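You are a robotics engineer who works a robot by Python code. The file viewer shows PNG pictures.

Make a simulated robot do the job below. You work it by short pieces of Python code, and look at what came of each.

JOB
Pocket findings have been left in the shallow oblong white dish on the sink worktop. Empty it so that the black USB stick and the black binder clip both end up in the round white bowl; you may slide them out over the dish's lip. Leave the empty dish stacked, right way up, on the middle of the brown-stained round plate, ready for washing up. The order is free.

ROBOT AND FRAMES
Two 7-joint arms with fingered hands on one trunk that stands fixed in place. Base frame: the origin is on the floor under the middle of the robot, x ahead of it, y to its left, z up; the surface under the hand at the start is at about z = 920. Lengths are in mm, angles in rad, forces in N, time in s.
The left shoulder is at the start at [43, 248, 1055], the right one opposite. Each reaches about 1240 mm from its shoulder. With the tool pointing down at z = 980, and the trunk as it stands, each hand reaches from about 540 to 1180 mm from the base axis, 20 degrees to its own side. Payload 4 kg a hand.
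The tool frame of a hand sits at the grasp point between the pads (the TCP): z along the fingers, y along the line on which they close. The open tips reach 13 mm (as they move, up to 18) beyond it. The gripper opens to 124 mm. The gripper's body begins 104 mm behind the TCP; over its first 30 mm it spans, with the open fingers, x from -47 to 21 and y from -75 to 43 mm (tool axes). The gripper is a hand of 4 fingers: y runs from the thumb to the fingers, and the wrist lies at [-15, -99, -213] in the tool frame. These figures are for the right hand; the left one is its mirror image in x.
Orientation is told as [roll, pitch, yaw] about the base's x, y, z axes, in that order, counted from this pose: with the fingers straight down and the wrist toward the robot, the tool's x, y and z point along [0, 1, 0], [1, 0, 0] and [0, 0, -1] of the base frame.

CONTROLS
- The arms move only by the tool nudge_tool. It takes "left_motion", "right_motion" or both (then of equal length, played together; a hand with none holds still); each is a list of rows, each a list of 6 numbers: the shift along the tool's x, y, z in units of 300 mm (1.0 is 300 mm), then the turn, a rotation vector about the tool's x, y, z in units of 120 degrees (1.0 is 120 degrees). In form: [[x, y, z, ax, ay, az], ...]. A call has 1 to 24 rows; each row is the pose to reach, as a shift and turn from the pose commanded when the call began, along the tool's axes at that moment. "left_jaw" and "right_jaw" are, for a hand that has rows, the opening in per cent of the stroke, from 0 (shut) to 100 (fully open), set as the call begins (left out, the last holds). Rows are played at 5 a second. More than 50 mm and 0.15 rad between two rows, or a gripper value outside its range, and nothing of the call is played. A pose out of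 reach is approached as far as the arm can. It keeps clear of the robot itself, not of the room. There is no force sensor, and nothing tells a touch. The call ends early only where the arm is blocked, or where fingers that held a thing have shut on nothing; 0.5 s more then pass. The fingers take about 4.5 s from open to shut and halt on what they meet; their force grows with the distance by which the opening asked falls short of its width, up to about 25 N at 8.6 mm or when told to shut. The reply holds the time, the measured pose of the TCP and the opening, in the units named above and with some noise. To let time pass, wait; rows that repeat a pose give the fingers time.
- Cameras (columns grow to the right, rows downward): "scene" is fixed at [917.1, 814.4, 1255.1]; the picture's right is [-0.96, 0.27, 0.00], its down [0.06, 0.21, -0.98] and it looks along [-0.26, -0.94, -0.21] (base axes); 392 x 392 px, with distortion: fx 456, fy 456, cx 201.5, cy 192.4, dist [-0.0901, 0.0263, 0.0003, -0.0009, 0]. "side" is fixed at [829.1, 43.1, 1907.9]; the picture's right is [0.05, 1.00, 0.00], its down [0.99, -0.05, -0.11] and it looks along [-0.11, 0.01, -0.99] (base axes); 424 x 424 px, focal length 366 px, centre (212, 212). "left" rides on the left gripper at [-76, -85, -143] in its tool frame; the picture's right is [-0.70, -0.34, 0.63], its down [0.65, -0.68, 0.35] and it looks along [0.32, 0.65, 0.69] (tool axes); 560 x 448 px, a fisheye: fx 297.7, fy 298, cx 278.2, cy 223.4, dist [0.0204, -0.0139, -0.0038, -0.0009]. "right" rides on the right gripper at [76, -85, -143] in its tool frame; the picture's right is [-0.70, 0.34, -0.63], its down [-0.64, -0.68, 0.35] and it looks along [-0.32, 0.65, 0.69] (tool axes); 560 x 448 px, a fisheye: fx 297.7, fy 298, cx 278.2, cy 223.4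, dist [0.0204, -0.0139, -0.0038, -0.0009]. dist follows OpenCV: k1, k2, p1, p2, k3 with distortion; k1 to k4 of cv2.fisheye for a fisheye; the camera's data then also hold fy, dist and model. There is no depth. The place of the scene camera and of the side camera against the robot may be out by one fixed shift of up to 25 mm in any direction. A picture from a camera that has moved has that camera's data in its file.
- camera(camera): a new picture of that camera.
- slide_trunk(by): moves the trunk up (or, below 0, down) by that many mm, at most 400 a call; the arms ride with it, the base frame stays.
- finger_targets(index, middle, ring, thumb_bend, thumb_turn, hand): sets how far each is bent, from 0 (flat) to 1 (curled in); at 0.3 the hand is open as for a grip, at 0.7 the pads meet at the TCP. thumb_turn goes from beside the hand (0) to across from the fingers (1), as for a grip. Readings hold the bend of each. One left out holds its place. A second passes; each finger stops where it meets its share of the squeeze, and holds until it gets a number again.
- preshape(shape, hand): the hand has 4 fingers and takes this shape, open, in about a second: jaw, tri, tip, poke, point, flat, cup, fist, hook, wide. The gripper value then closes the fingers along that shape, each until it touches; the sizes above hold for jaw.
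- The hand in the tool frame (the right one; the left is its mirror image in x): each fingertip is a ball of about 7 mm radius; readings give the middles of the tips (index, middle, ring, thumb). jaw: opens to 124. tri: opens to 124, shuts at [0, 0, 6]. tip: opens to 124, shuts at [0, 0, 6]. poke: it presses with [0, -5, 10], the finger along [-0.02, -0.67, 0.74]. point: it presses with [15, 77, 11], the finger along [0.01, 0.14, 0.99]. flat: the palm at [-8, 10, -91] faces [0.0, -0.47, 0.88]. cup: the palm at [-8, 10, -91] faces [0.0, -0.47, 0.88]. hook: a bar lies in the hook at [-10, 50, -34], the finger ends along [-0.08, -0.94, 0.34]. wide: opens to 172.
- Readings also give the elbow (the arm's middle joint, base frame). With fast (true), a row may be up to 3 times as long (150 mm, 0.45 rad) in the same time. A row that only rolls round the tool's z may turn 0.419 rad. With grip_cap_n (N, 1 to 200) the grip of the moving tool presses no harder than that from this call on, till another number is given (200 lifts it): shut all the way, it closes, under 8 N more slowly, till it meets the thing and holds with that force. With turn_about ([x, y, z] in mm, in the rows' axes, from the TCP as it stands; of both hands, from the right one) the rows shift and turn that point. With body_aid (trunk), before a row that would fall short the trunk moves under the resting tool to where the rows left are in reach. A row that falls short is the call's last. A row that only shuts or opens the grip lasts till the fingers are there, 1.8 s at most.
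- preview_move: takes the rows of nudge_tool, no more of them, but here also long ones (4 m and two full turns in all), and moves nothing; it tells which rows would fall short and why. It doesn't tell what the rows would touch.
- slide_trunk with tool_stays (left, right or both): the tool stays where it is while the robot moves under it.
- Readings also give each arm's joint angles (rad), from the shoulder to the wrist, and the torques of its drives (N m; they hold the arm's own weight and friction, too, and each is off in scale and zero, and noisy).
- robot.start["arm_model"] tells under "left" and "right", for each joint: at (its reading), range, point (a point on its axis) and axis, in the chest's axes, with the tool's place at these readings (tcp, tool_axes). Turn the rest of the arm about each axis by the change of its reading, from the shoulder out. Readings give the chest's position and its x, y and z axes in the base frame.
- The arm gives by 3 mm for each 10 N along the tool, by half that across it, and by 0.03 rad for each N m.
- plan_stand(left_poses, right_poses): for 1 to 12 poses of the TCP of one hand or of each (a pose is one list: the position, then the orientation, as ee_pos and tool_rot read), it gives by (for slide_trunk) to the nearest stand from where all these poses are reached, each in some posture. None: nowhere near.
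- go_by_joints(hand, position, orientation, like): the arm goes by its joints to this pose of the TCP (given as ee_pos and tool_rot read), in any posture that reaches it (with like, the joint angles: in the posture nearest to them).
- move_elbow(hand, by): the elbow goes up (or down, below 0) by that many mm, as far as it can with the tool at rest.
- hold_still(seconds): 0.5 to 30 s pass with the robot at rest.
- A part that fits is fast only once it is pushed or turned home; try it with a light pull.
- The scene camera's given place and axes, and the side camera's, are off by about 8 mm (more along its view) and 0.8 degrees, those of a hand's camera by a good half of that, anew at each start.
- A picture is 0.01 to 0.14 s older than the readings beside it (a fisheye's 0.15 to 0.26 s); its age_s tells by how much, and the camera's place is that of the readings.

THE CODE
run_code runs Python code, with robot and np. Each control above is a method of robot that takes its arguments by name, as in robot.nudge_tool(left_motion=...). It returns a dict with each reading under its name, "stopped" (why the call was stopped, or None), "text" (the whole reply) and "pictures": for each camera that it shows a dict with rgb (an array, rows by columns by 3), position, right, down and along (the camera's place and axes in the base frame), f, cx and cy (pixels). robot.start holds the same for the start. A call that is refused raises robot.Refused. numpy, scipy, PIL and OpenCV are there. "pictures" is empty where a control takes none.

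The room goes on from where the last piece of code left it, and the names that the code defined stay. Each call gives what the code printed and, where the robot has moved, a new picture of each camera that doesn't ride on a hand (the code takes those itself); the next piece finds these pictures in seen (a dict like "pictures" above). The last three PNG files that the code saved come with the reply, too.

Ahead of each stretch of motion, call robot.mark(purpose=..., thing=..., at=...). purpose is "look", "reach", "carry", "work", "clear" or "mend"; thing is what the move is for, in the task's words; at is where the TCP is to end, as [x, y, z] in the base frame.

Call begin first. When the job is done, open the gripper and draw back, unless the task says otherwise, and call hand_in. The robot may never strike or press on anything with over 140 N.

Request:
begin()

```text
The code runs in /workdir/runs/start0.
time: 0.0
left_ee_pos: [835.4, 345.5, 1263.8]
left_tool_rot: [0.0, 0.004, 0.0]
left_width: 123.5
left_shape: jaw
left_bend: [0.3, 0.3, 0.3, 0.3, 0.98]
left_fingertips: [[-7.9, 68.6, 5.0], [9.2, 69.7, 4.9], [26.0, 70.2, 0.4], [-0.4, -69.3, 0.6]]
left_joint angles: [1.758, 0.585, -0.613, 1.391, 0.911, -1.963, 0.415]
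left_joint torques: [40.64, -6.44, 13.94, 2.75, -0.26, 0.78, 0.01]
left_elbow: [487.5, 516.6, 1095.9]
right_ee_pos: [696.8, -283.4, 1209.0]
right_tool_rot: [0.001, 0.004, 0.001]
right_width: 124.1
right_shape: jaw
right_bend: [0.3, 0.3, 0.3, 0.3, 0.98]
right_fingertips: [[8.2, 68.7, 4.8], [-8.6, 68.7, 5.1], [-26.2, 70.0, 0.4], [-0.3, -69.0, 0.5]]
right_joint angles: [1.957, 0.892, -1.073, 1.847, -1.785, 1.789, -2.278]
right_joint torques: [35.95, -2.48, 13.88, -2.73, -0.7, -0.46, 0.34]
right_elbow: [380.9, -634.6, 1151.2]
trunk travel left (down, up): [-219.0, 259.0]
chest position: [9.1, -0.8, 1059.4]
chest axes: [[0.9861, -0.0001, -0.1663], [0.0002, 1.0, 0.0004], [0.1663, -0.0004, 0.9861]]
at 0 s; pictures: scene, side
```

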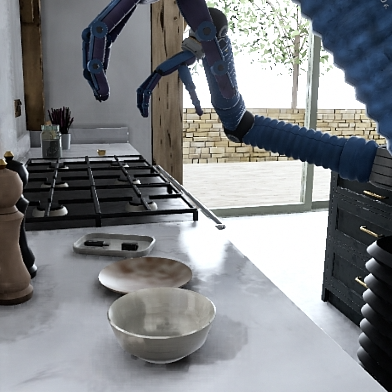

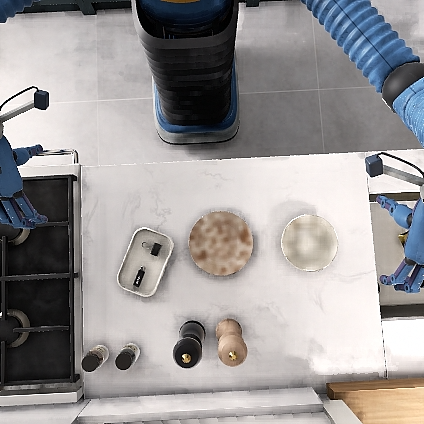

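```python
from PIL import Image
import cv2, json
print(robot.start.keys())
print(robot.start['arm_model'])
P={}
for c in ['scene','side','left','right']:
    r=robot.camera(camera=c)
    p=r['pictures'][c]; P[c]=p
    print(c,{k:(v if k!='rgb' else v.shape) for k,v in p.items()})
def up(p,box,s,name):
    im=Image.fromarray(p['rgb'] if isinstance(p,dict) else p).crop(box)
    im=im.resize((im.width*s,im.height*s),Image.BICUBIC); im.save(name)
up(P['side'],(100,190,360,320),5,'a.png')
up(P['scene'],(50,210,250,380),6,'b.png')
Image.fromarray(np.hstack([P['left']['rgb'],P['right']['rgb']])).save('c.png')
```

```text
dict_keys(['stopped', 'text', 'time', 'left_ee_pos', 'left_tool_rot', 'left_width', 'left_shape', 'left_bend', 'left_fingertips', 'left_joint angles', 'left_joint torques', 'left_elbow', 'right_ee_pos', 'right_tool_rot', 'right_width', 'right_shape', 'right_bend', 'right_fingertips', 'right_joint angles', 'right_joint torques', 'right_elbow', 'trunk travel left (down, up)', 'chest position', 'chest axes', 'pictures', 'arm_model'])
{'left': {'at': [1.7572, 0.58399, -0.61261, 1.39015, 0.91106, -1.96297, 0.41521], 'range': [[-1.15192, 2.96706], [-0.40143, 2.56563], [-2.56563, 2.56563], [0.03491, 2.51327], [-2.86234, 2.86234], [-2.00713, 2.00713], [-3.00197, 3.00197]], 'point': [[33.4, 163.1, 1.2], [33.4, 248.5, 1.1], [161.1, 334.5, 26.0], [464.9, 517.6, 115.5], [539.3, 483.3, 250.5], [637.0, 361.7, 537.2], [677.1, 361.7, 499.6]], 'axis': [[-0.0001, -1.0, 0.0004], [-0.1912, 0.0004, 0.9816], [-0.819, -0.5513, -0.1593], [0.5526, -0.6828, -0.4779], [-0.2992, 0.3726, -0.8784], [-0.276, -0.915, -0.2942], [-0.7297, 0.0003, 0.6838]], 'slides': [False, False, False, False, False, False, False], 'tcp': [771.1, 346.7, 344.1], 'tool_axes': [[0.0002, 1.0, -0.0001], [0.9852, -0.0002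, 0.1713], [0.1713, -0.0002, -0.9852]]}, 'right': {'at': [1.95686, 0.89186, -1.07408, 1.84638, -1.78617, 1.78896, -2.27678], 'range': [[-1.15192, 2.96706], [-0.40143, 2.56563], [-2.56563, 2.56563], [0.03491, 2.51327], [-2.86234, 2.86234], [-2.00713, 2.00713], [-3.00197, 3.00197]], 'point': [[33.3, -162.4, 1.3], [33.3, -247.7, 1.3], [123.8, -369.1, 38.8], [351.5, -632.2, 151.9], [418.7, -539.9, 261.0], [508.5, -297.3, 460.1], [548.7, -297.4, 422.5]], 'axis': [[-0.0001, -1.0, 0.0004], [0.3822, -0.0004, -0.9241], [0.5802, -0.7782, 0.2403], [-0.6788, -0.299, 0.6707], [0.2753, 0.7431, 0.6099], [-0.52, 0.6487, -0.5557], [0.7298, -0.0005, -0.6837]], 'slides': [False, False, False, False, False, False, False], 'tcp': [642.7, -282.5, 267.0], 'tool_axes': [[0.0003, 1.0, -0.0005], [0.9852, -0.0002, 0.1714], [0.1714, -0.0005, -0.9852]]}}
scene {'position': array([ 917.1,  814.4, 1255.1]), 'right': array([-0.9638,  0.2665,  0.    ]), 'down': array([ 0.0572,  0.2067, -0.9767]), 'along': array([-0.2603, -0.9414, -0.2145]), 'f': 456.0, 'cx': 201.5, 'cy': 192.4, 'fy': 456.0, 'dist': array([-0.0901,  0.0263,  0.0003, -0.0009,  0.    ]), 'model': 'radial', 'age_s': 0.12, 'rgb': (392, 392, 3)}
side {'position': array([ 829.1,   43.1, 1907.9]), 'right': array([0.0511, 0.9987, 0.    ]), 'down': array([ 0.9922, -0.0507, -0.1142]), 'along': array([-0.1141,  0.0058, -0.9935]), 'f': 365.9, 'cx': 212.0, 'cy': 212.0, 'age_s': 0.109, 'rgb': (424, 424, 3)}
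left {'position': array([ 749.2,  269. , 1406. ]), 'right': array([-0.3389, -0.6958, -0.6332]), 'down': array([-0.6822,  0.6452, -0.3439]), 'along': array([ 0.6478,  0.3155, -0.6934]), 'f': 297.7, 'cx': 278.2, 'cy': 223.4, 'fy': 298.0, 'dist': array([ 0.0204, -0.0139, -0.0038, -0.0009]), 'model': 'fisheye', 'age_s': 0.174, 'rgb': (448, 560, 3)}
right {'position': array([ 611.6, -207.9, 1351.1]), 'right': array([ 0.337, -0.696,  0.634]), 'down': array([-0.682 , -0.6447, -0.3452]), 'along': array([ 0.649 , -0.3161, -0.6919]), 'f': 297.7, 'cx': 278.2, 'cy': 223.4, 'fy': 298.0, 'dist': array([ 0.0204, -0.0139, -0.0038, -0.0009]), 'model': 'fisheye', 'age_s': 0.198, 'rgb': (448, 560, 3)}
at 0 s; pictures: a.png, b.png, c.png
```

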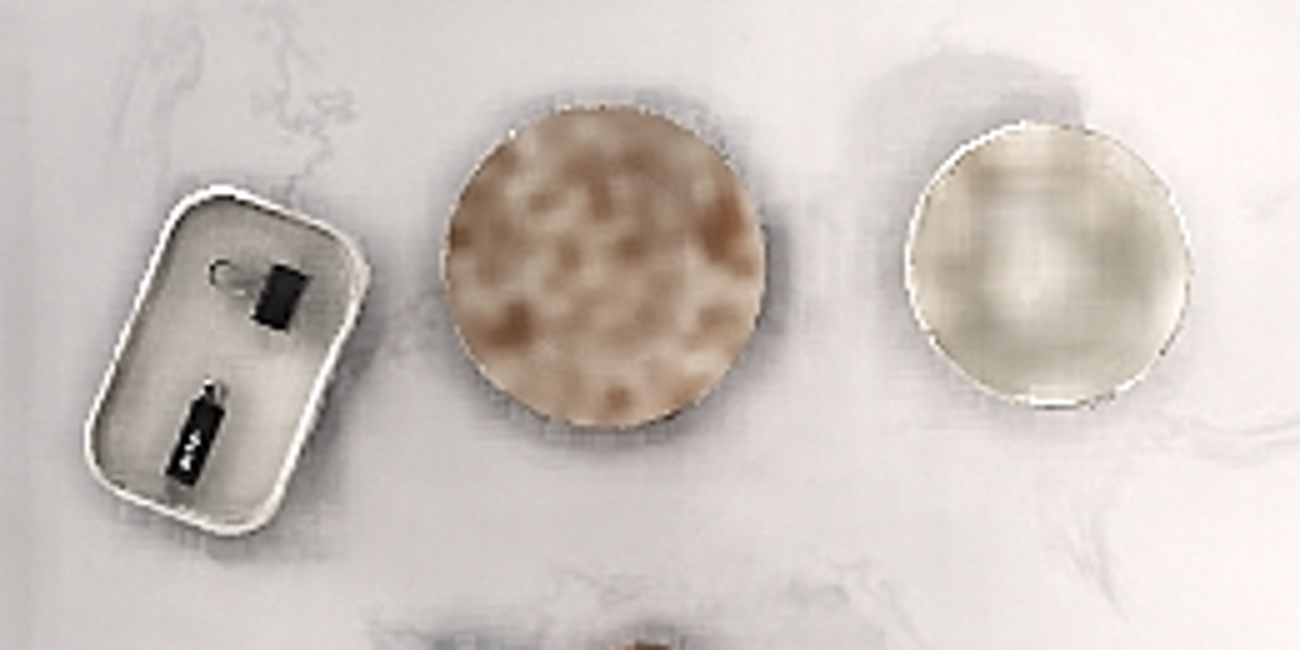

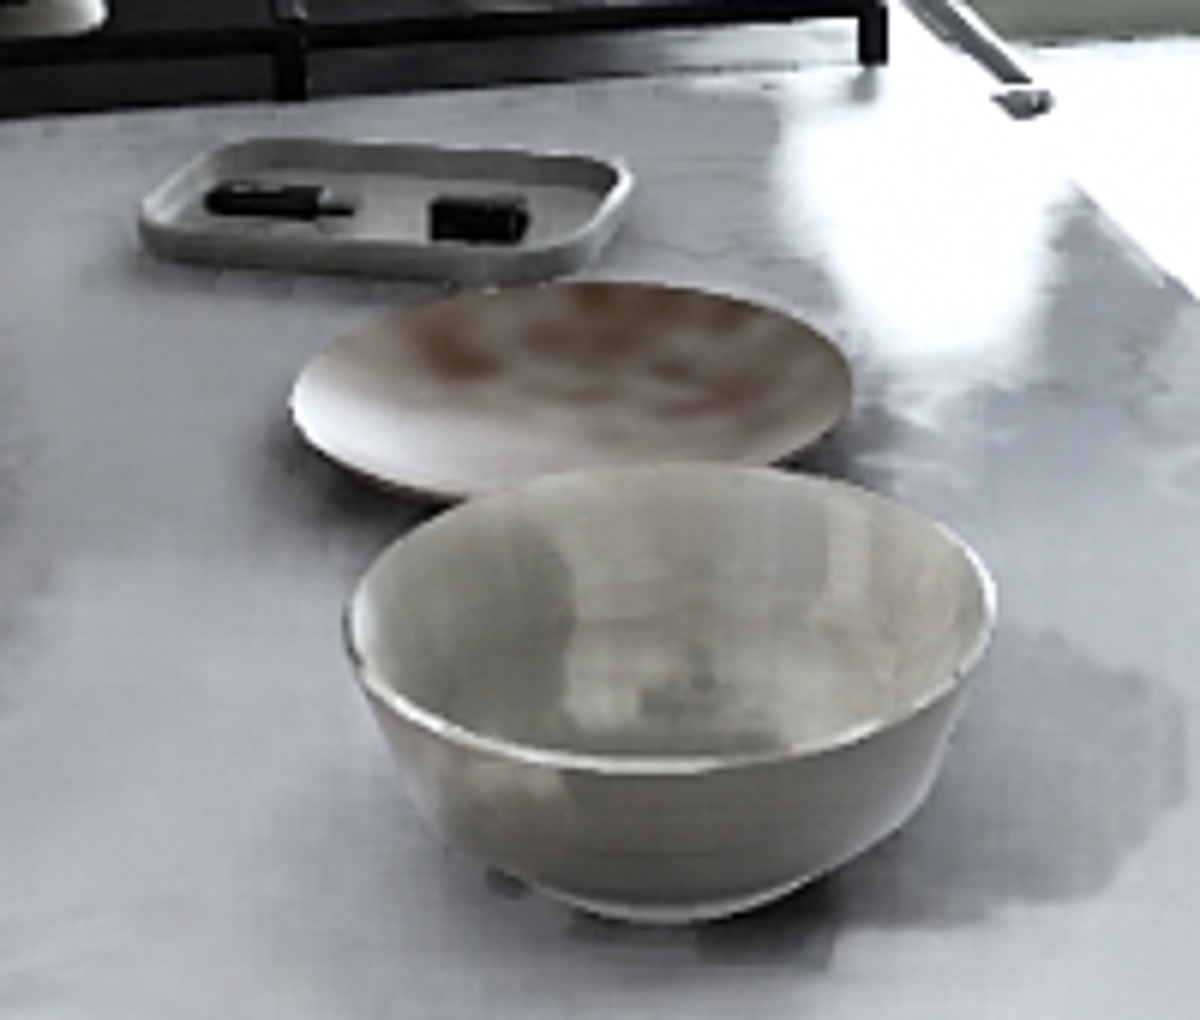

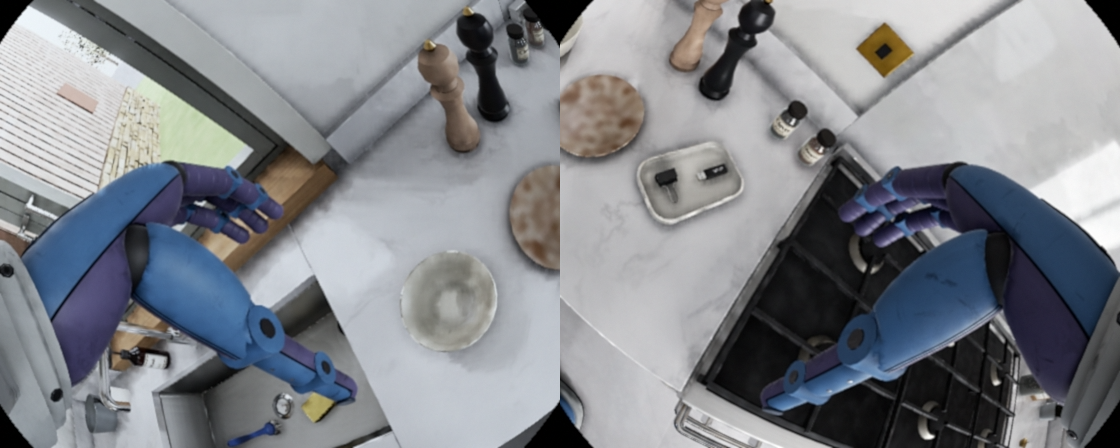

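```python
def Rc(p): 
    R=np.array([p['right'],p['down'],p['along']],float).T
    u,s,vt=np.linalg.svd(R); return u@vt
def proj(p,X):
    X=np.atleast_2d(np.array(X,float)); c=(X-p['position'])@Rc(p)
    m=p.get('model'); f=p['f']; fy=p.get('fy',f)
    if m=='fisheye':
        r=np.hypot(c[:,0],c[:,1]); th=np.arctan2(r,c[:,2]); k=p['dist']
        td=th*(1+k[0]*th**2+k[1]*th**4+k[2]*th**6+k[3]*th**8)
        x=c[:,0]/r*td; y=c[:,1]/r*td
    else:
        x=c[:,0]/c[:,2]; y=c[:,1]/c[:,2]
        if m=='radial':
            k1,k2,p1,p2,k3=p['dist']; r2=x*x+y*y; q=1+k1*r2+k2*r2**2+k3*r2**3
            x,y=x*q+2*p1*x*y+p2*(r2+2*x*x), y*q+p1*(r2+2*y*y)+2*p2*x*y
    return np.stack([x*f+p['cx'],y*fy+p['cy']],1)
def ray(p,uv):
    uv=np.atleast_2d(np.array(uv,float)); f=p['f']; fy=p.get('fy',f); m=p.get('model')
    K=np.array([[f,0,p['cx']],[0,fy,p['cy']],[0,0,1]])
    if m=='fisheye': n=cv2.fisheye.undistortPoints(uv[:,None],K,np.array(p['dist']))[:,0]
    elif m=='radial': n=cv2.undistortPoints(uv[:,None],K,np.array(p['dist']))[:,0]
    else: n=(uv-[p['cx'],p['cy']])/f
    d=np.c_[n,np.ones(len(n))]@Rc(p).T
    return d/np.linalg.norm(d,axis=1)[:,None]
def onz(p,uv,z):
    d=ray(p,uv); t=(z-p['position'][2])/d[:,2]; return p['position']+d*t[:,None]
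def tri(obs):
    A=np.zeros((3,3));b=np.zeros(3)
    for p,uv in obs:
        d=ray(p,uv)[0]; M=np.eye(3)-np.outer(d,d); A+=M; b+=M@p['position']
    X=np.linalg.solve(A,b)
    return X,[np.round(proj(p,X)[0]-uv,1) for p,uv in obs]
np.set_printoptions(precision=2,suppress=True)
def avg(c,n=6):
    ps=[robot.camera(camera=c)['pictures'][c] for i in range(n)]
    p=dict(ps[-1]); p['rgb']=np.mean([q['rgb'] for q in ps],0).round().astype(np.uint8)
    for k in ['position','right','down','along']: p[k]=np.mean([q[k] for q in ps],0)
    return p
print(robot.camera(camera='side')['text'][:100])
up(P['right'],(0,60,200,240),6,'a.png')
up(P['left'],(380,150,560,370),5,'b.png')
up(P['side'],(105,215,185,305),12,'c.png')
```

```text
taken
at 0 s; pictures: a.png, b.png, c.png
```

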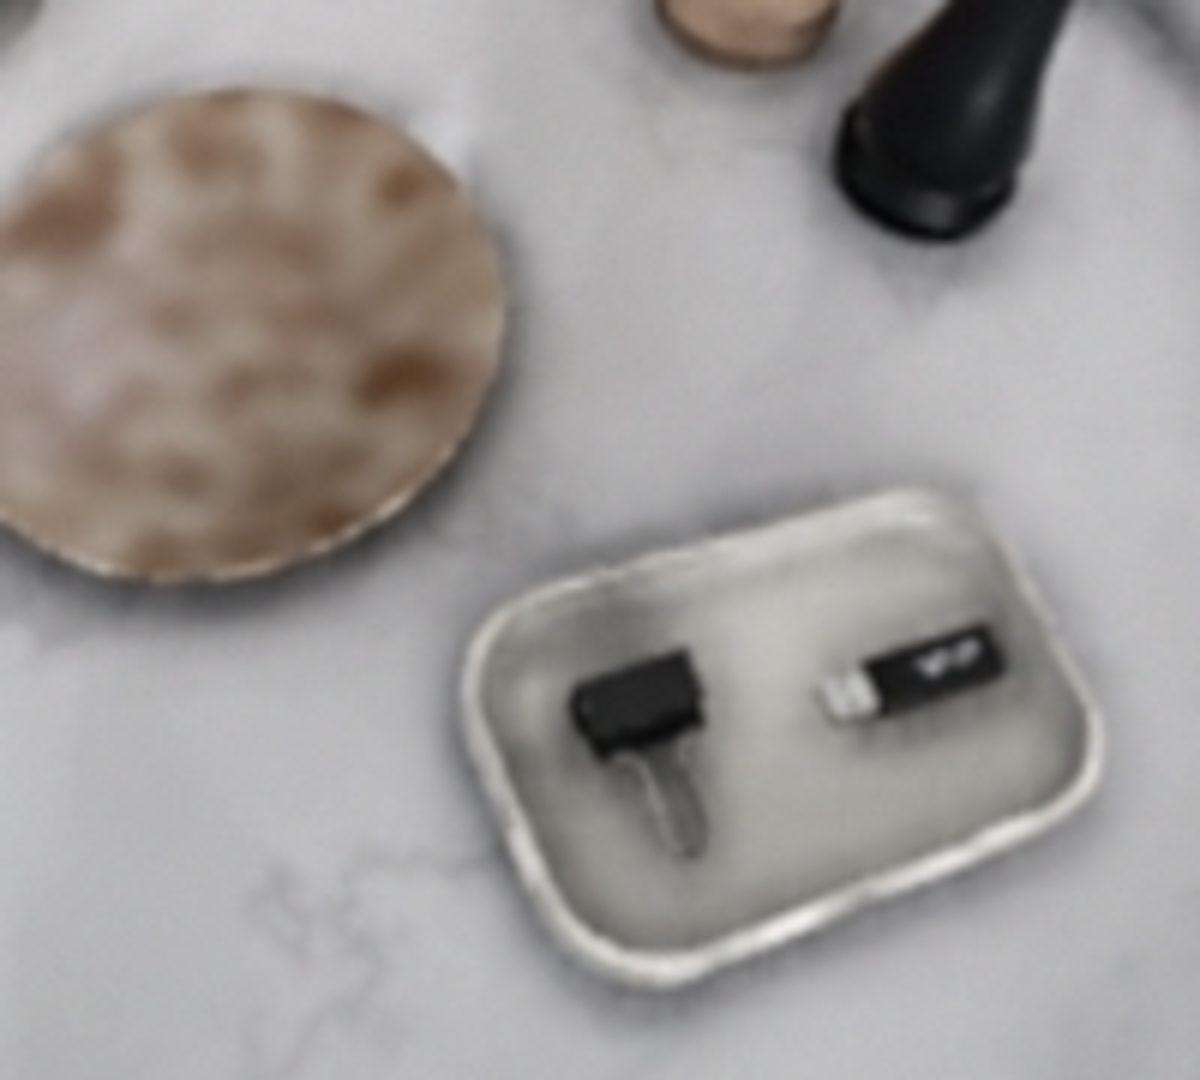

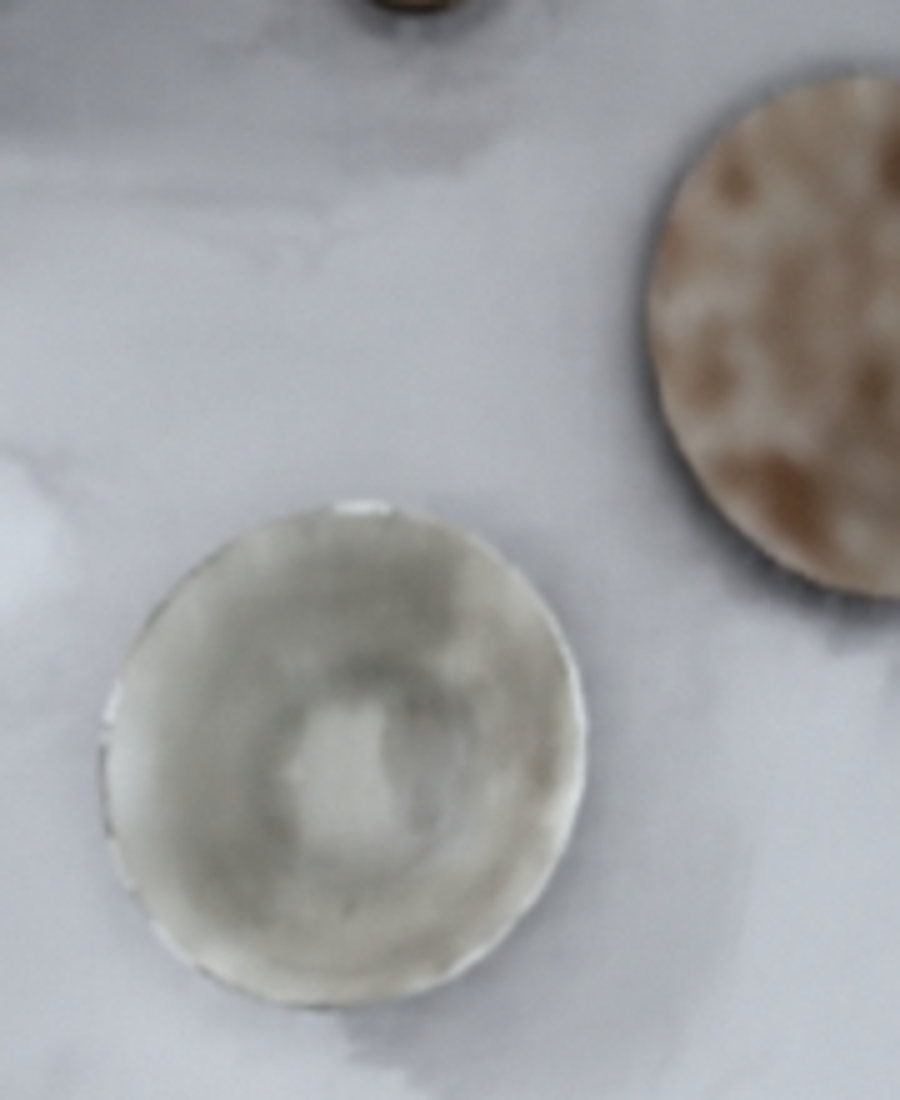

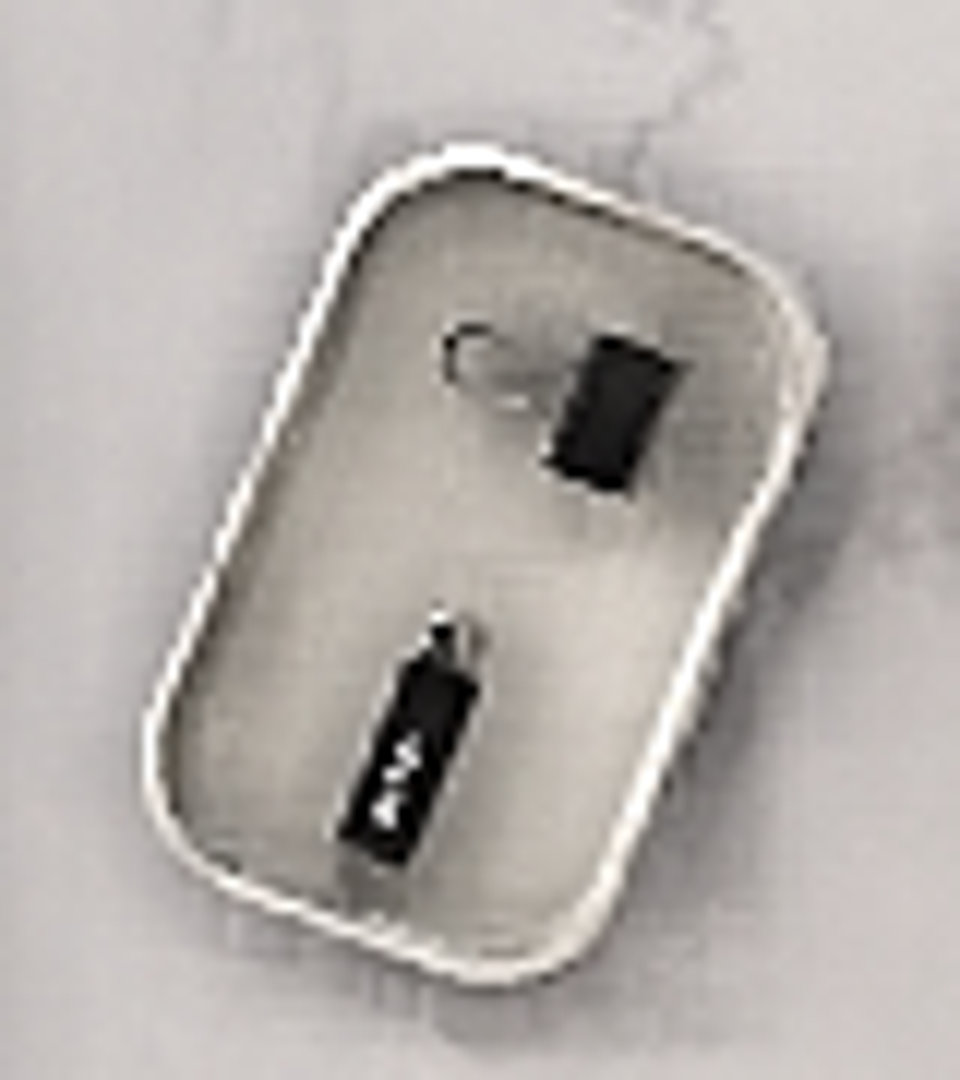

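```python
def U(box,s,pts): return np.array(pts,float)/s+np.array(box[:2])-0.5
# features
f_side=U((105,215),12,[(615,413),(397,783)]); f_right=U((0,60),6,[(637,700),(948,657)]); f_scene=U((50,210),6,[(478,208),(250,188)])
for i in range(2):
    print(tri([(P['side'],f_side[i]),(P['right'],f_right[i]),(P['scene'],f_scene[i])]))
    for c,f in [('side',f_side),('right',f_right),('scene',f_scene)]: print(c,onz(P[c],f[i],933))
st_side=U((100,190),5,[(512,325),(617,398),(727,228),(715,322)]); st_r=U((0,60),6,[(408,375),(400,185),(65,215),(205,150)]); st_l=U((380,150),5,[(900,160),(733,180),(790,490),(710,372)])
for i in range(4):
    print(i,tri([(P['side'],st_side[i]),(P['right'],st_r[i]),(P['left'],st_l[i])]), tri([(P['right'],st_r[i]),(P['left'],st_l[i])]))
    for c,f in [('side',st_side),('right',st_r),('left',st_l)]: print('  ',c,onz(P[c],f[i],935))
dish_side=U((105,215),12,[(470,145),(600,185),(730,240),(800,290),(828,360),(800,460),(735,600),(675,740),(615,890),(570,965),(490,985),(350,940),(220,885),(160,830),(142,750),(190,620),(260,440),(330,250),(385,175)])
dish_r=U((0,60),6,[(462,690),(490,615),(560,580),(700,545),(850,497),(920,488),(980,515),(1040,605),(1095,700),(1103,760),(1060,815),(900,890),(750,960),(670,987),(590,965),(530,900),(490,800)])
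dish_sc=U((50,210),6,[(137,212),(175,178),(225,143),(280,136),(420,143),(560,152),(620,163),(634,182),(605,222),(570,247),(500,256),(350,247),(200,236),(150,226)])
from scipy.optimize import least_squares
def sd(q,X):
    cx,cy,th,a,b,r=q; d=X[:,:2]-[cx,cy]; u=d@[np.cos(th),np.sin(th)]; v=d@[-np.sin(th),np.cos(th)]
    e=np.c_[abs(u)-a+r,abs(v)-b+r]; return np.linalg.norm(np.maximum(e,0),axis=1)+np.minimum(e.max(1),0)-r
for z in [935,945]:
  for c,uv in [('side',dish_side),('right',dish_r),('scene',dish_sc)]:
    X=onz(P[c],uv,z); s=least_squares(sd,[*X[:,:2].mean(0),-0.4,85,58,25],args=(X,)); print(z,c,s.x,np.std(s.fun))
def circ(X):
    s=least_squares(lambda q:np.linalg.norm(X[:,:2]-q[:2],axis=1)-q[2],[*X[:,:2].mean(0),80]); return s.x,np.std(s.fun).round(2)
pl={'side':U((100,190),5,[(443,265),(605,104),(766,265),(605,429),(490,152),(720,152),(720,380),(490,380)]),
'right':U((0,60),6,[(0,210),(100,128),(250,88),(400,135),(505,300),(460,450),(330,548),(180,582),(50,555)]),
'left':U((380,150),5,[(880,75),(770,100),(690,175),(650,300),(680,450),(770,555),(880,597)]),
'scene':U((50,210),6,[(289,402),(330,348),(450,297),(600,280),(750,298),(853,380),(800,448),(430,498),(330,455)])}
bw={'side':U((100,190),5,[(905,265),(1045,120),(1191,265),(1048,409),(945,163),(1150,163),(1150,368),(947,368)]),
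'left':U((380,150),5,[(360,502),(500,555),(586,730),(540,895),(450,978),(320,1008),(190,960),(102,780),(145,625),(240,538)]),
'scene':U((50,210),6,[(343,620),(385,548),(500,486),(680,462),(850,487),(960,545),(997,610),(955,690),(820,755),(650,774),(480,750),(370,690)])}
for z in [935,945]:
    for c in pl: print('plate',z,c,circ(onz(P[c],pl[c],z)))
for z in [975,985,995]:
    for c in bw: print('bowl',z,c,circ(onz(P[c],bw[c],z)))
```

```text
(array([ 817.58, -105.93,  945.36]), [array([-0.9,  3.7]), array([-4.4,  2. ]), array([ 1.5, -1.2])])
side [[ 807.93 -105.16  933.  ]]
right [[ 831.48 -105.34  933.  ]]
scene [[ 817.74 -135.26  933.  ]]
(array([ 893.82, -155.54,  943.06]), [array([-0.7,  3.3]), array([-3.3,  1.4]), array([ 1.8, -1.1])])
side [[ 886.03 -155.5   933.  ]]
right [[ 907.4  -156.41  933.  ]]
scene [[ 897.19 -179.95  933.  ]]
0 (array([843.39,  15.96, 933.81]), [array([0.1, 5.5]), array([-6.,  1.]), array([ 4.5, -0.2])]) (array([854.37,  16.02, 924.61]), [array([-1.7,  1. ]), array([-0.8, -1.9])])
   side [[828.87  16.39 935.  ]]
   right [[851.94  10.16 935.  ]]
   left [[849.01  23.07 935.  ]]
1 (array([881.78,  68.7 , 939.65]), [array([-0.1,  4.7]), array([-5.4,  0.6]), array([ 3.8, -0.5])]) (array([891.83,  69.09, 931.62]), [array([-1.7,  1. ]), array([-0.8, -2. ])])
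   side [[869.78  69.7  935.  ]]
   right [[893.51  66.67 935.  ]]
   left [[887.39  72.16 935.  ]]
2 (array([797.85, 129.17, 939.63]), [array([-0.9,  5.4]), array([-5.2,  0.3]), array([3.6, 1.8])]) (array([806.74, 128.83, 932.26]), [array([-1.1,  0.6]), array([-0.5, -1.3])])
   side [[783.56 132.95 935.  ]]
   right [[807.66 126.33 935.  ]]
   left [[804.36 130.41 935.  ]]
3 (array([844.77, 121.45, 937.3 ]), [array([-0.5,  4.6]), array([-5.3,  0.6]), array([3.2, 0. ])]) (array([853.47, 121.79, 930.11]), [array([-1.7,  0.9]), array([-0.8, -2.1])])
   side [[832.77 123.57 935.  ]]
   right [[854.41 117.67 935.  ]]
   left [[849.02 124.69 935.  ]]
935 side [ 838.68 -135.14   -0.42   85.48   55.49   28.29] 0.861204751420874
935 right [ 859.79 -137.33   -0.39   86.57   56.46   33.36] 0.809306609066688
935 scene [ 847.54 -155.9    -0.47   86.27   58.81   32.8 ] 1.4901289832603017
945 side [ 838.58 -133.31   -0.42   84.6    54.92   28.  ] 0.8523528164694816
945 right [ 853.83 -139.03   -0.39   84.49   55.1    32.56] 0.7898567987064373
945 scene [ 849.71 -125.58   -0.47   83.58   56.97   31.78] 1.4435770000372432
plate 935 side (array([799.61,  67.03,  85.74]), np.float64(0.18))
plate 935 right (array([823.64,  64.05,  85.21]), np.float64(0.68))
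plate 935 left (array([816.65,  67.03,  84.27]), np.float64(0.3))
plate 935 scene (array([808.78,  40.23,  85.78]), np.float64(1.53))
plate 945 side (array([799.91,  66.78,  84.86]), np.float64(0.18))
plate 945 right (array([818.54,  57.51,  83.16]), np.float64(0.66))
plate 945 left (array([815.22,  71.32,  82.48]), np.float64(0.29))
plate 945 scene (array([812.16,  64.42,  83.1 ]), np.float64(1.49))
bowl 975 side (array([811.75, 291.14,  73.21]), np.float64(0.73))
bowl 975 left (array([830.2 , 287.71,  71.12]), np.float64(0.38))
bowl 975 scene (array([821.41, 267.83,  72.64]), np.float64(1.56))
bowl 985 side (array([811.94, 288.48,  72.42]), np.float64(0.72))
bowl 985 left (array([828.32, 287.28,  69.47]), np.float64(0.37))
bowl 985 scene (array([824.82, 287.35,  70.05]), np.float64(1.5))
bowl 995 side (array([812.12, 285.83,  71.64]), np.float64(0.71))
bowl 995 left (array([826.44, 286.85,  67.82]), np.float64(0.36))
bowl 995 scene (array([828.24, 306.86,  67.45]), np.float64(1.45))
at 0 s; pictures: none, as the robot has not moved
```

```python
from scipy.spatial.transform import Rotation as Rot, Slerp
R0=np.array([[0,1,0],[1,0,0],[0,0,-1.]]).T
def Rtool(rpy): return Rot.from_euler('xyz',rpy).as_matrix()@R0
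def rpy_of(R): return Rot.from_matrix(R@R0.T).as_euler('xyz')
S=robot.start
def tips(r,h): return np.array(r[h+'_ee_pos'])+np.array(r[h+'_fingertips'])@Rtool(r[h+'_tool_rot']).T
from PIL import ImageDraw
def over(p,box,s,name,pts=(),lines=()):
    im=Image.fromarray(p['rgb']).crop(box); im=im.resize((im.width*s,im.height*s),Image.BICUBIC); d=ImageDraw.Draw(im)
    for X in pts:
        for u in (proj(p,X)+0.5-box[:2])*s: d.ellipse([u[0]-3,u[1]-3,u[0]+3,u[1]+3],fill='red')
    for X in lines:
        u=(proj(p,X)+0.5-box[:2])*s; d.line([tuple(a) for a in u],fill='lime',width=1)
    if name: im.save(name)
    return im
T=[tips(S,'left'),tips(S,'right')]
over(P['scene'],(60,0,280,150),6,'a.png',T)
a=over(P['side'],(0,130,70,250),8,None,T); b=over(P['side'],(354,180,424,300),8,None,T)
Image.fromarray(np.hstack([a,b])).save('b.png')
over(P['right'],(180,140,460,430),4,'c.png',T[1:])
```

```text
at 0 s; pictures: a.png, b.png, c.png
```

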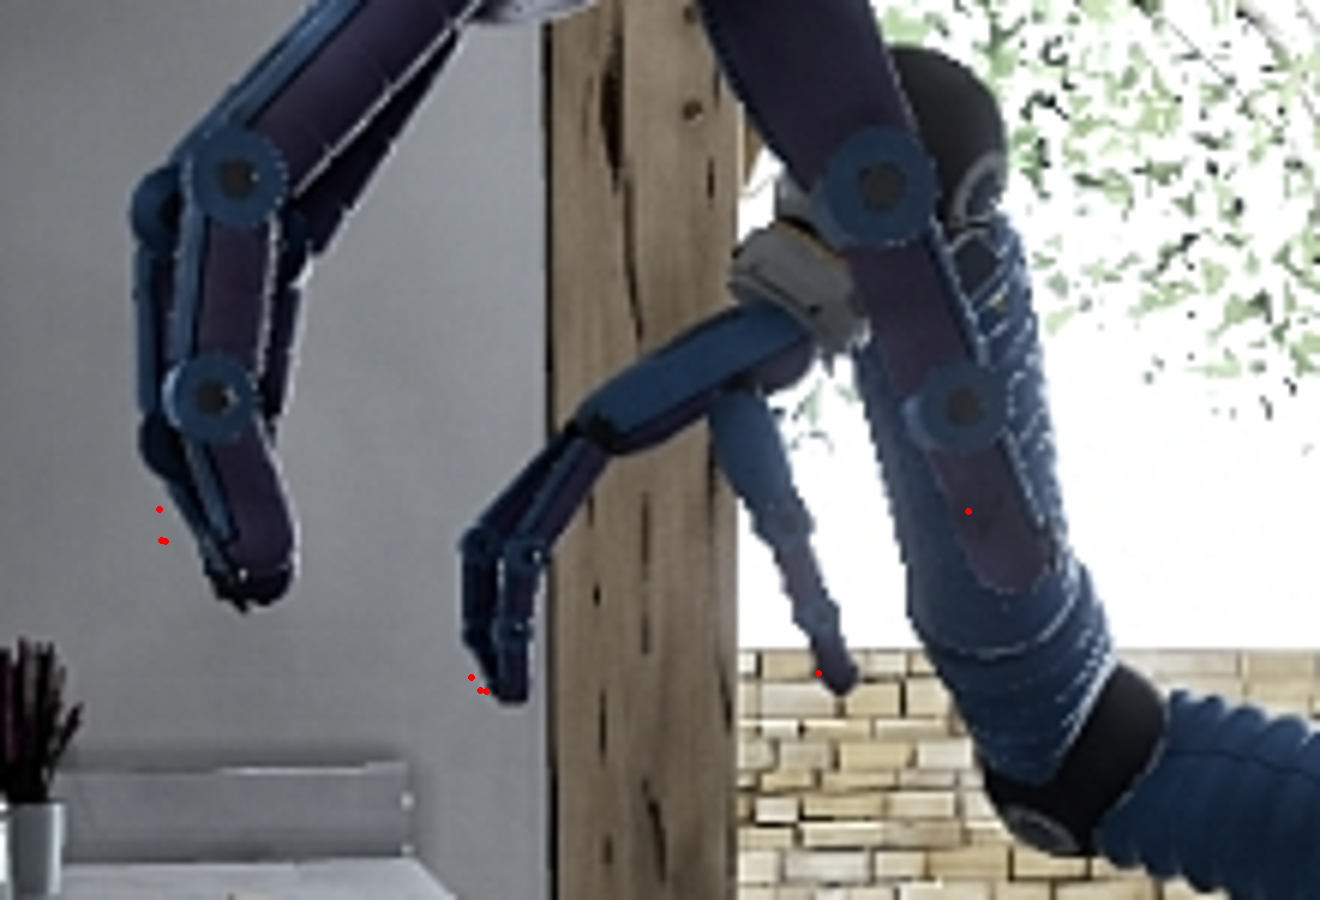

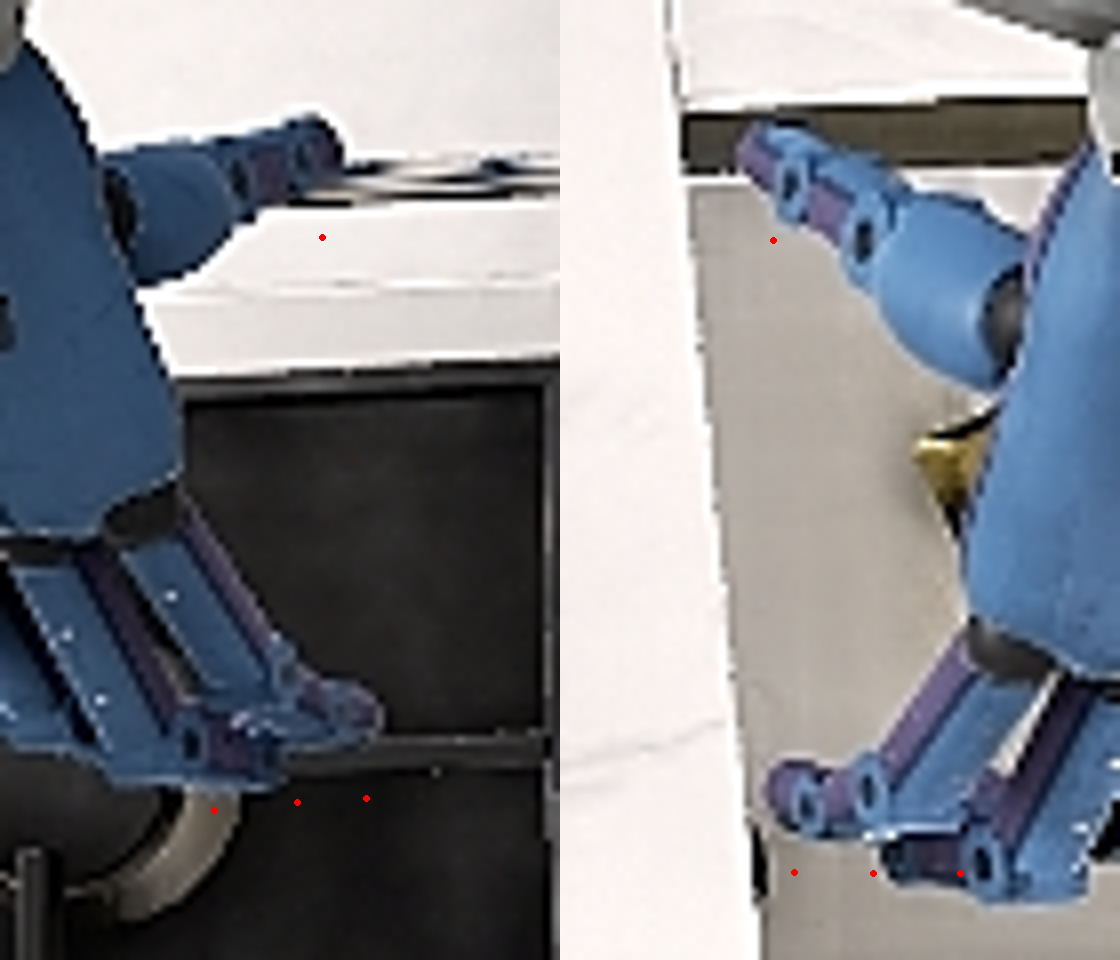

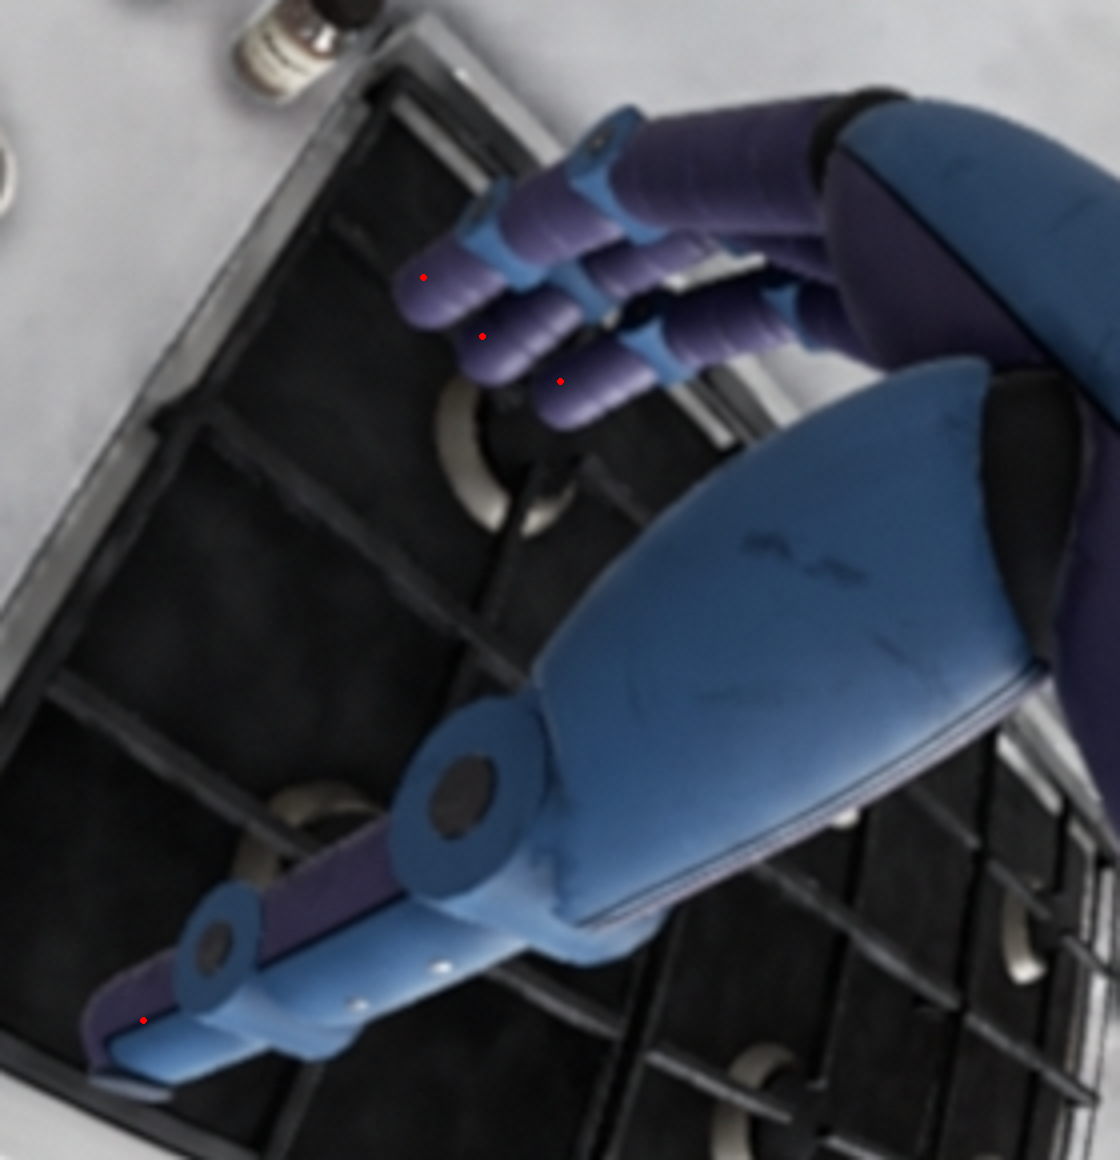

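```python
def corr(p,c):
    R=Rc(p); q=dict(p); q['position']=p['position']+R@c[:3]; R2=R@Rot.from_rotvec(c[3:6]/1000).as_matrix()
    q['right'],q['down'],q['along']=R2.T; return q
cams=['scene','side','left','right']
over(P['left'],(100,140,380,430),4,'c.png',T[:1])
# known points: (cam, picture, X, uv, sigma)
KP=[]
for X,uv in zip([T[0][0],T[0][3],T[1][0],T[1][3]],U((60,0),6,[(258,563),(1012,555),(513,686),(842,677)])): KP.append(('scene',P['scene'],X,uv,1.5))
for X,uv in zip([T[1][0],T[1][3]],U((0,130),8,[(352,714),(315,148)])): KP.append(('side',P['side'],X,uv,1.))
for X,uv in zip([T[0][0],T[0][3]],U((354,180),8,[(795-560,790),(768-560,152)])): KP.append(('side',P['side'],X,uv,1.))
for X,uv in zip(T[1],U((180,140),4,[(428,295),(490,352),(566,397),(140,1030)])): KP.append(('right',P['right'],X,uv,2.))
FE=[[('side',P['side'],st_side[i]),('right',P['right'],st_r[i]),('left',P['left'],st_l[i])] for i in range(1,4)]+[[('side',P['side'],f_side[i]),('right',P['right'],f_right[i]),('scene',P['scene'],f_scene[i])] for i in range(2)]
OD=[('side',P['side'],dish_side),('right',P['right'],dish_r),('scene',P['scene'],dish_sc)]
OP=[(c,P[c],pl[c]) for c in pl]; OB=[(c,P[c],bw[c]) for c in bw]
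def rrect(q,z,n=60):
    cx,cy,th,a,b,r=q; pts=[]
    for k,(sx,sy) in enumerate([(1,1),(-1,1),(-1,-1),(1,-1)]):
        for t in np.linspace(0,np.pi/2,n//4)+k*np.pi/2: pts.append([sx*(a-r)+r*np.cos(t),sy*(b-r)+r*np.sin(t)])
    pts=np.array(pts+pts[:1]); pts=pts@np.array([[np.cos(th),np.sin(th)],[-np.sin(th),np.cos(th)]])+[cx,cy]
    return np.c_[pts,np.full(len(pts),z)]
def cir(q,n=90): t=np.linspace(0,2*np.pi,n); return np.c_[q[0]+q[3]*np.cos(t),q[1]+q[3]*np.sin(t),np.full(n,q[2])]
def pdist(L,uv):
    a=L[:-1][None];d=(L[1:]-L[:-1])[None];w=uv[:,None]-a
    t=np.clip((w*d).sum(2)/((d*d).sum(2)+1e-9),0,1); e=w-t[...,None]*d; n=np.linalg.norm(e,axis=2); i=n.argmin(1); k=np.arange(len(uv))
    return n[k,i]*np.sign(d[0,i,0]*w[k,i,1]-d[0,i,1]*w[k,i,0])
def BA():
    x0=np.r_[np.zeros(24),[857,-135,-.4,86,56,30,935],[820,67,935,85],[830,286,978,71],np.ravel([tri([(p,u) for c,p,u in f])[0] for f in FE])]
    def res(x):
        C={c:x[6*i:6*i+6] for i,c in enumerate(cams)}; r=[]
        for c in cams: r+=list(C[c]/(np.array([14,14,16,10,10,10]) if c in('scene','side') else np.array([3,3,4,6,6,6])))
        for c,p,X,uv,s in KP: r+=list((proj(corr(p,C[c]),X)[0]-uv)/s)
        for k,f in enumerate(FE):
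            for c,p,uv in f: r+=list((proj(corr(p,C[c]),x[39+3*k:42+3*k])[0]-uv)/0.8)
        for O,L in[(OD,rrect(x[24:30],x[30])),(OP,cir(x[31:35])),(OB,cir(x[35:39]))]:
            for c,p,uv in O: r+=list(pdist(proj(corr(p,C[c]),L),uv)/0.8)
        return np.array(r)
    s=least_squares(res,x0,x_scale='jac'); x=s.x; sg=np.sqrt(np.diag(np.linalg.inv(s.jac.T@s.jac)))
    C={c:x[6*i:6*i+6] for i,c in enumerate(cams)}
    print('rms',np.sqrt(np.mean(s.fun**2)));[print(c,C[c]) for c in cams]
    print('dish',x[24:31],x[26].round(3),sg[24:31]);print('plate',x[31:35],sg[31:35]);print('bowl',x[35:39],sg[35:39]);print(x[39:].reshape(-1,3))
    return C,x[24:31],x[31:35],x[35:39]
C,dish,plate,bowl=BA()
Q={c:corr(P[c],C[c]) for c in cams}
over(Q['scene'],(65,222,200,305),9,'a.png',lines=[rrect(dish[:6],dish[6]),cir(plate),cir(bowl)])
im=P['scene']['rgb'][226:264,68:162].astype(float); im=np.clip((im-40)*1.6,0,255).astype(np.uint8)
Image.fromarray(im).resize((94*14,38*14),Image.LANCZOS).save('b.png')
```

```text
rms 0.5319844881475935
scene [ -9.39  -4.47 -25.49  -7.87   2.88 -13.12]
side [ 5.15 16.29  3.95 -5.65 -4.52 -1.48]
left [-3.81 -1.84 -4.04  0.8  -4.33 -4.24]
right [ 0.51 -2.6  -0.29 -0.77 -5.43 -3.32]
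dish [ 859.77 -134.24   -0.4    86.12   56.38   32.24  933.91] -0.402 [1.39 1.15 0.01 0.65 0.48 1.89 2.32]
plate [820.9   65.98 937.47  84.82] [1.35 1.28 2.25 0.42]
bowl [832.78 288.41 977.78  72.04] [1.3  1.64 2.19 0.48]
[[ 891.9    69.89  935.23]
 [ 806.7   129.73  935.76]
 [ 853.86  122.73  933.1 ]
 [ 829.8  -103.45  935.88]
 [ 907.98 -153.75  932.26]]
at 0 s; pictures: c.png, a.png, b.png
```

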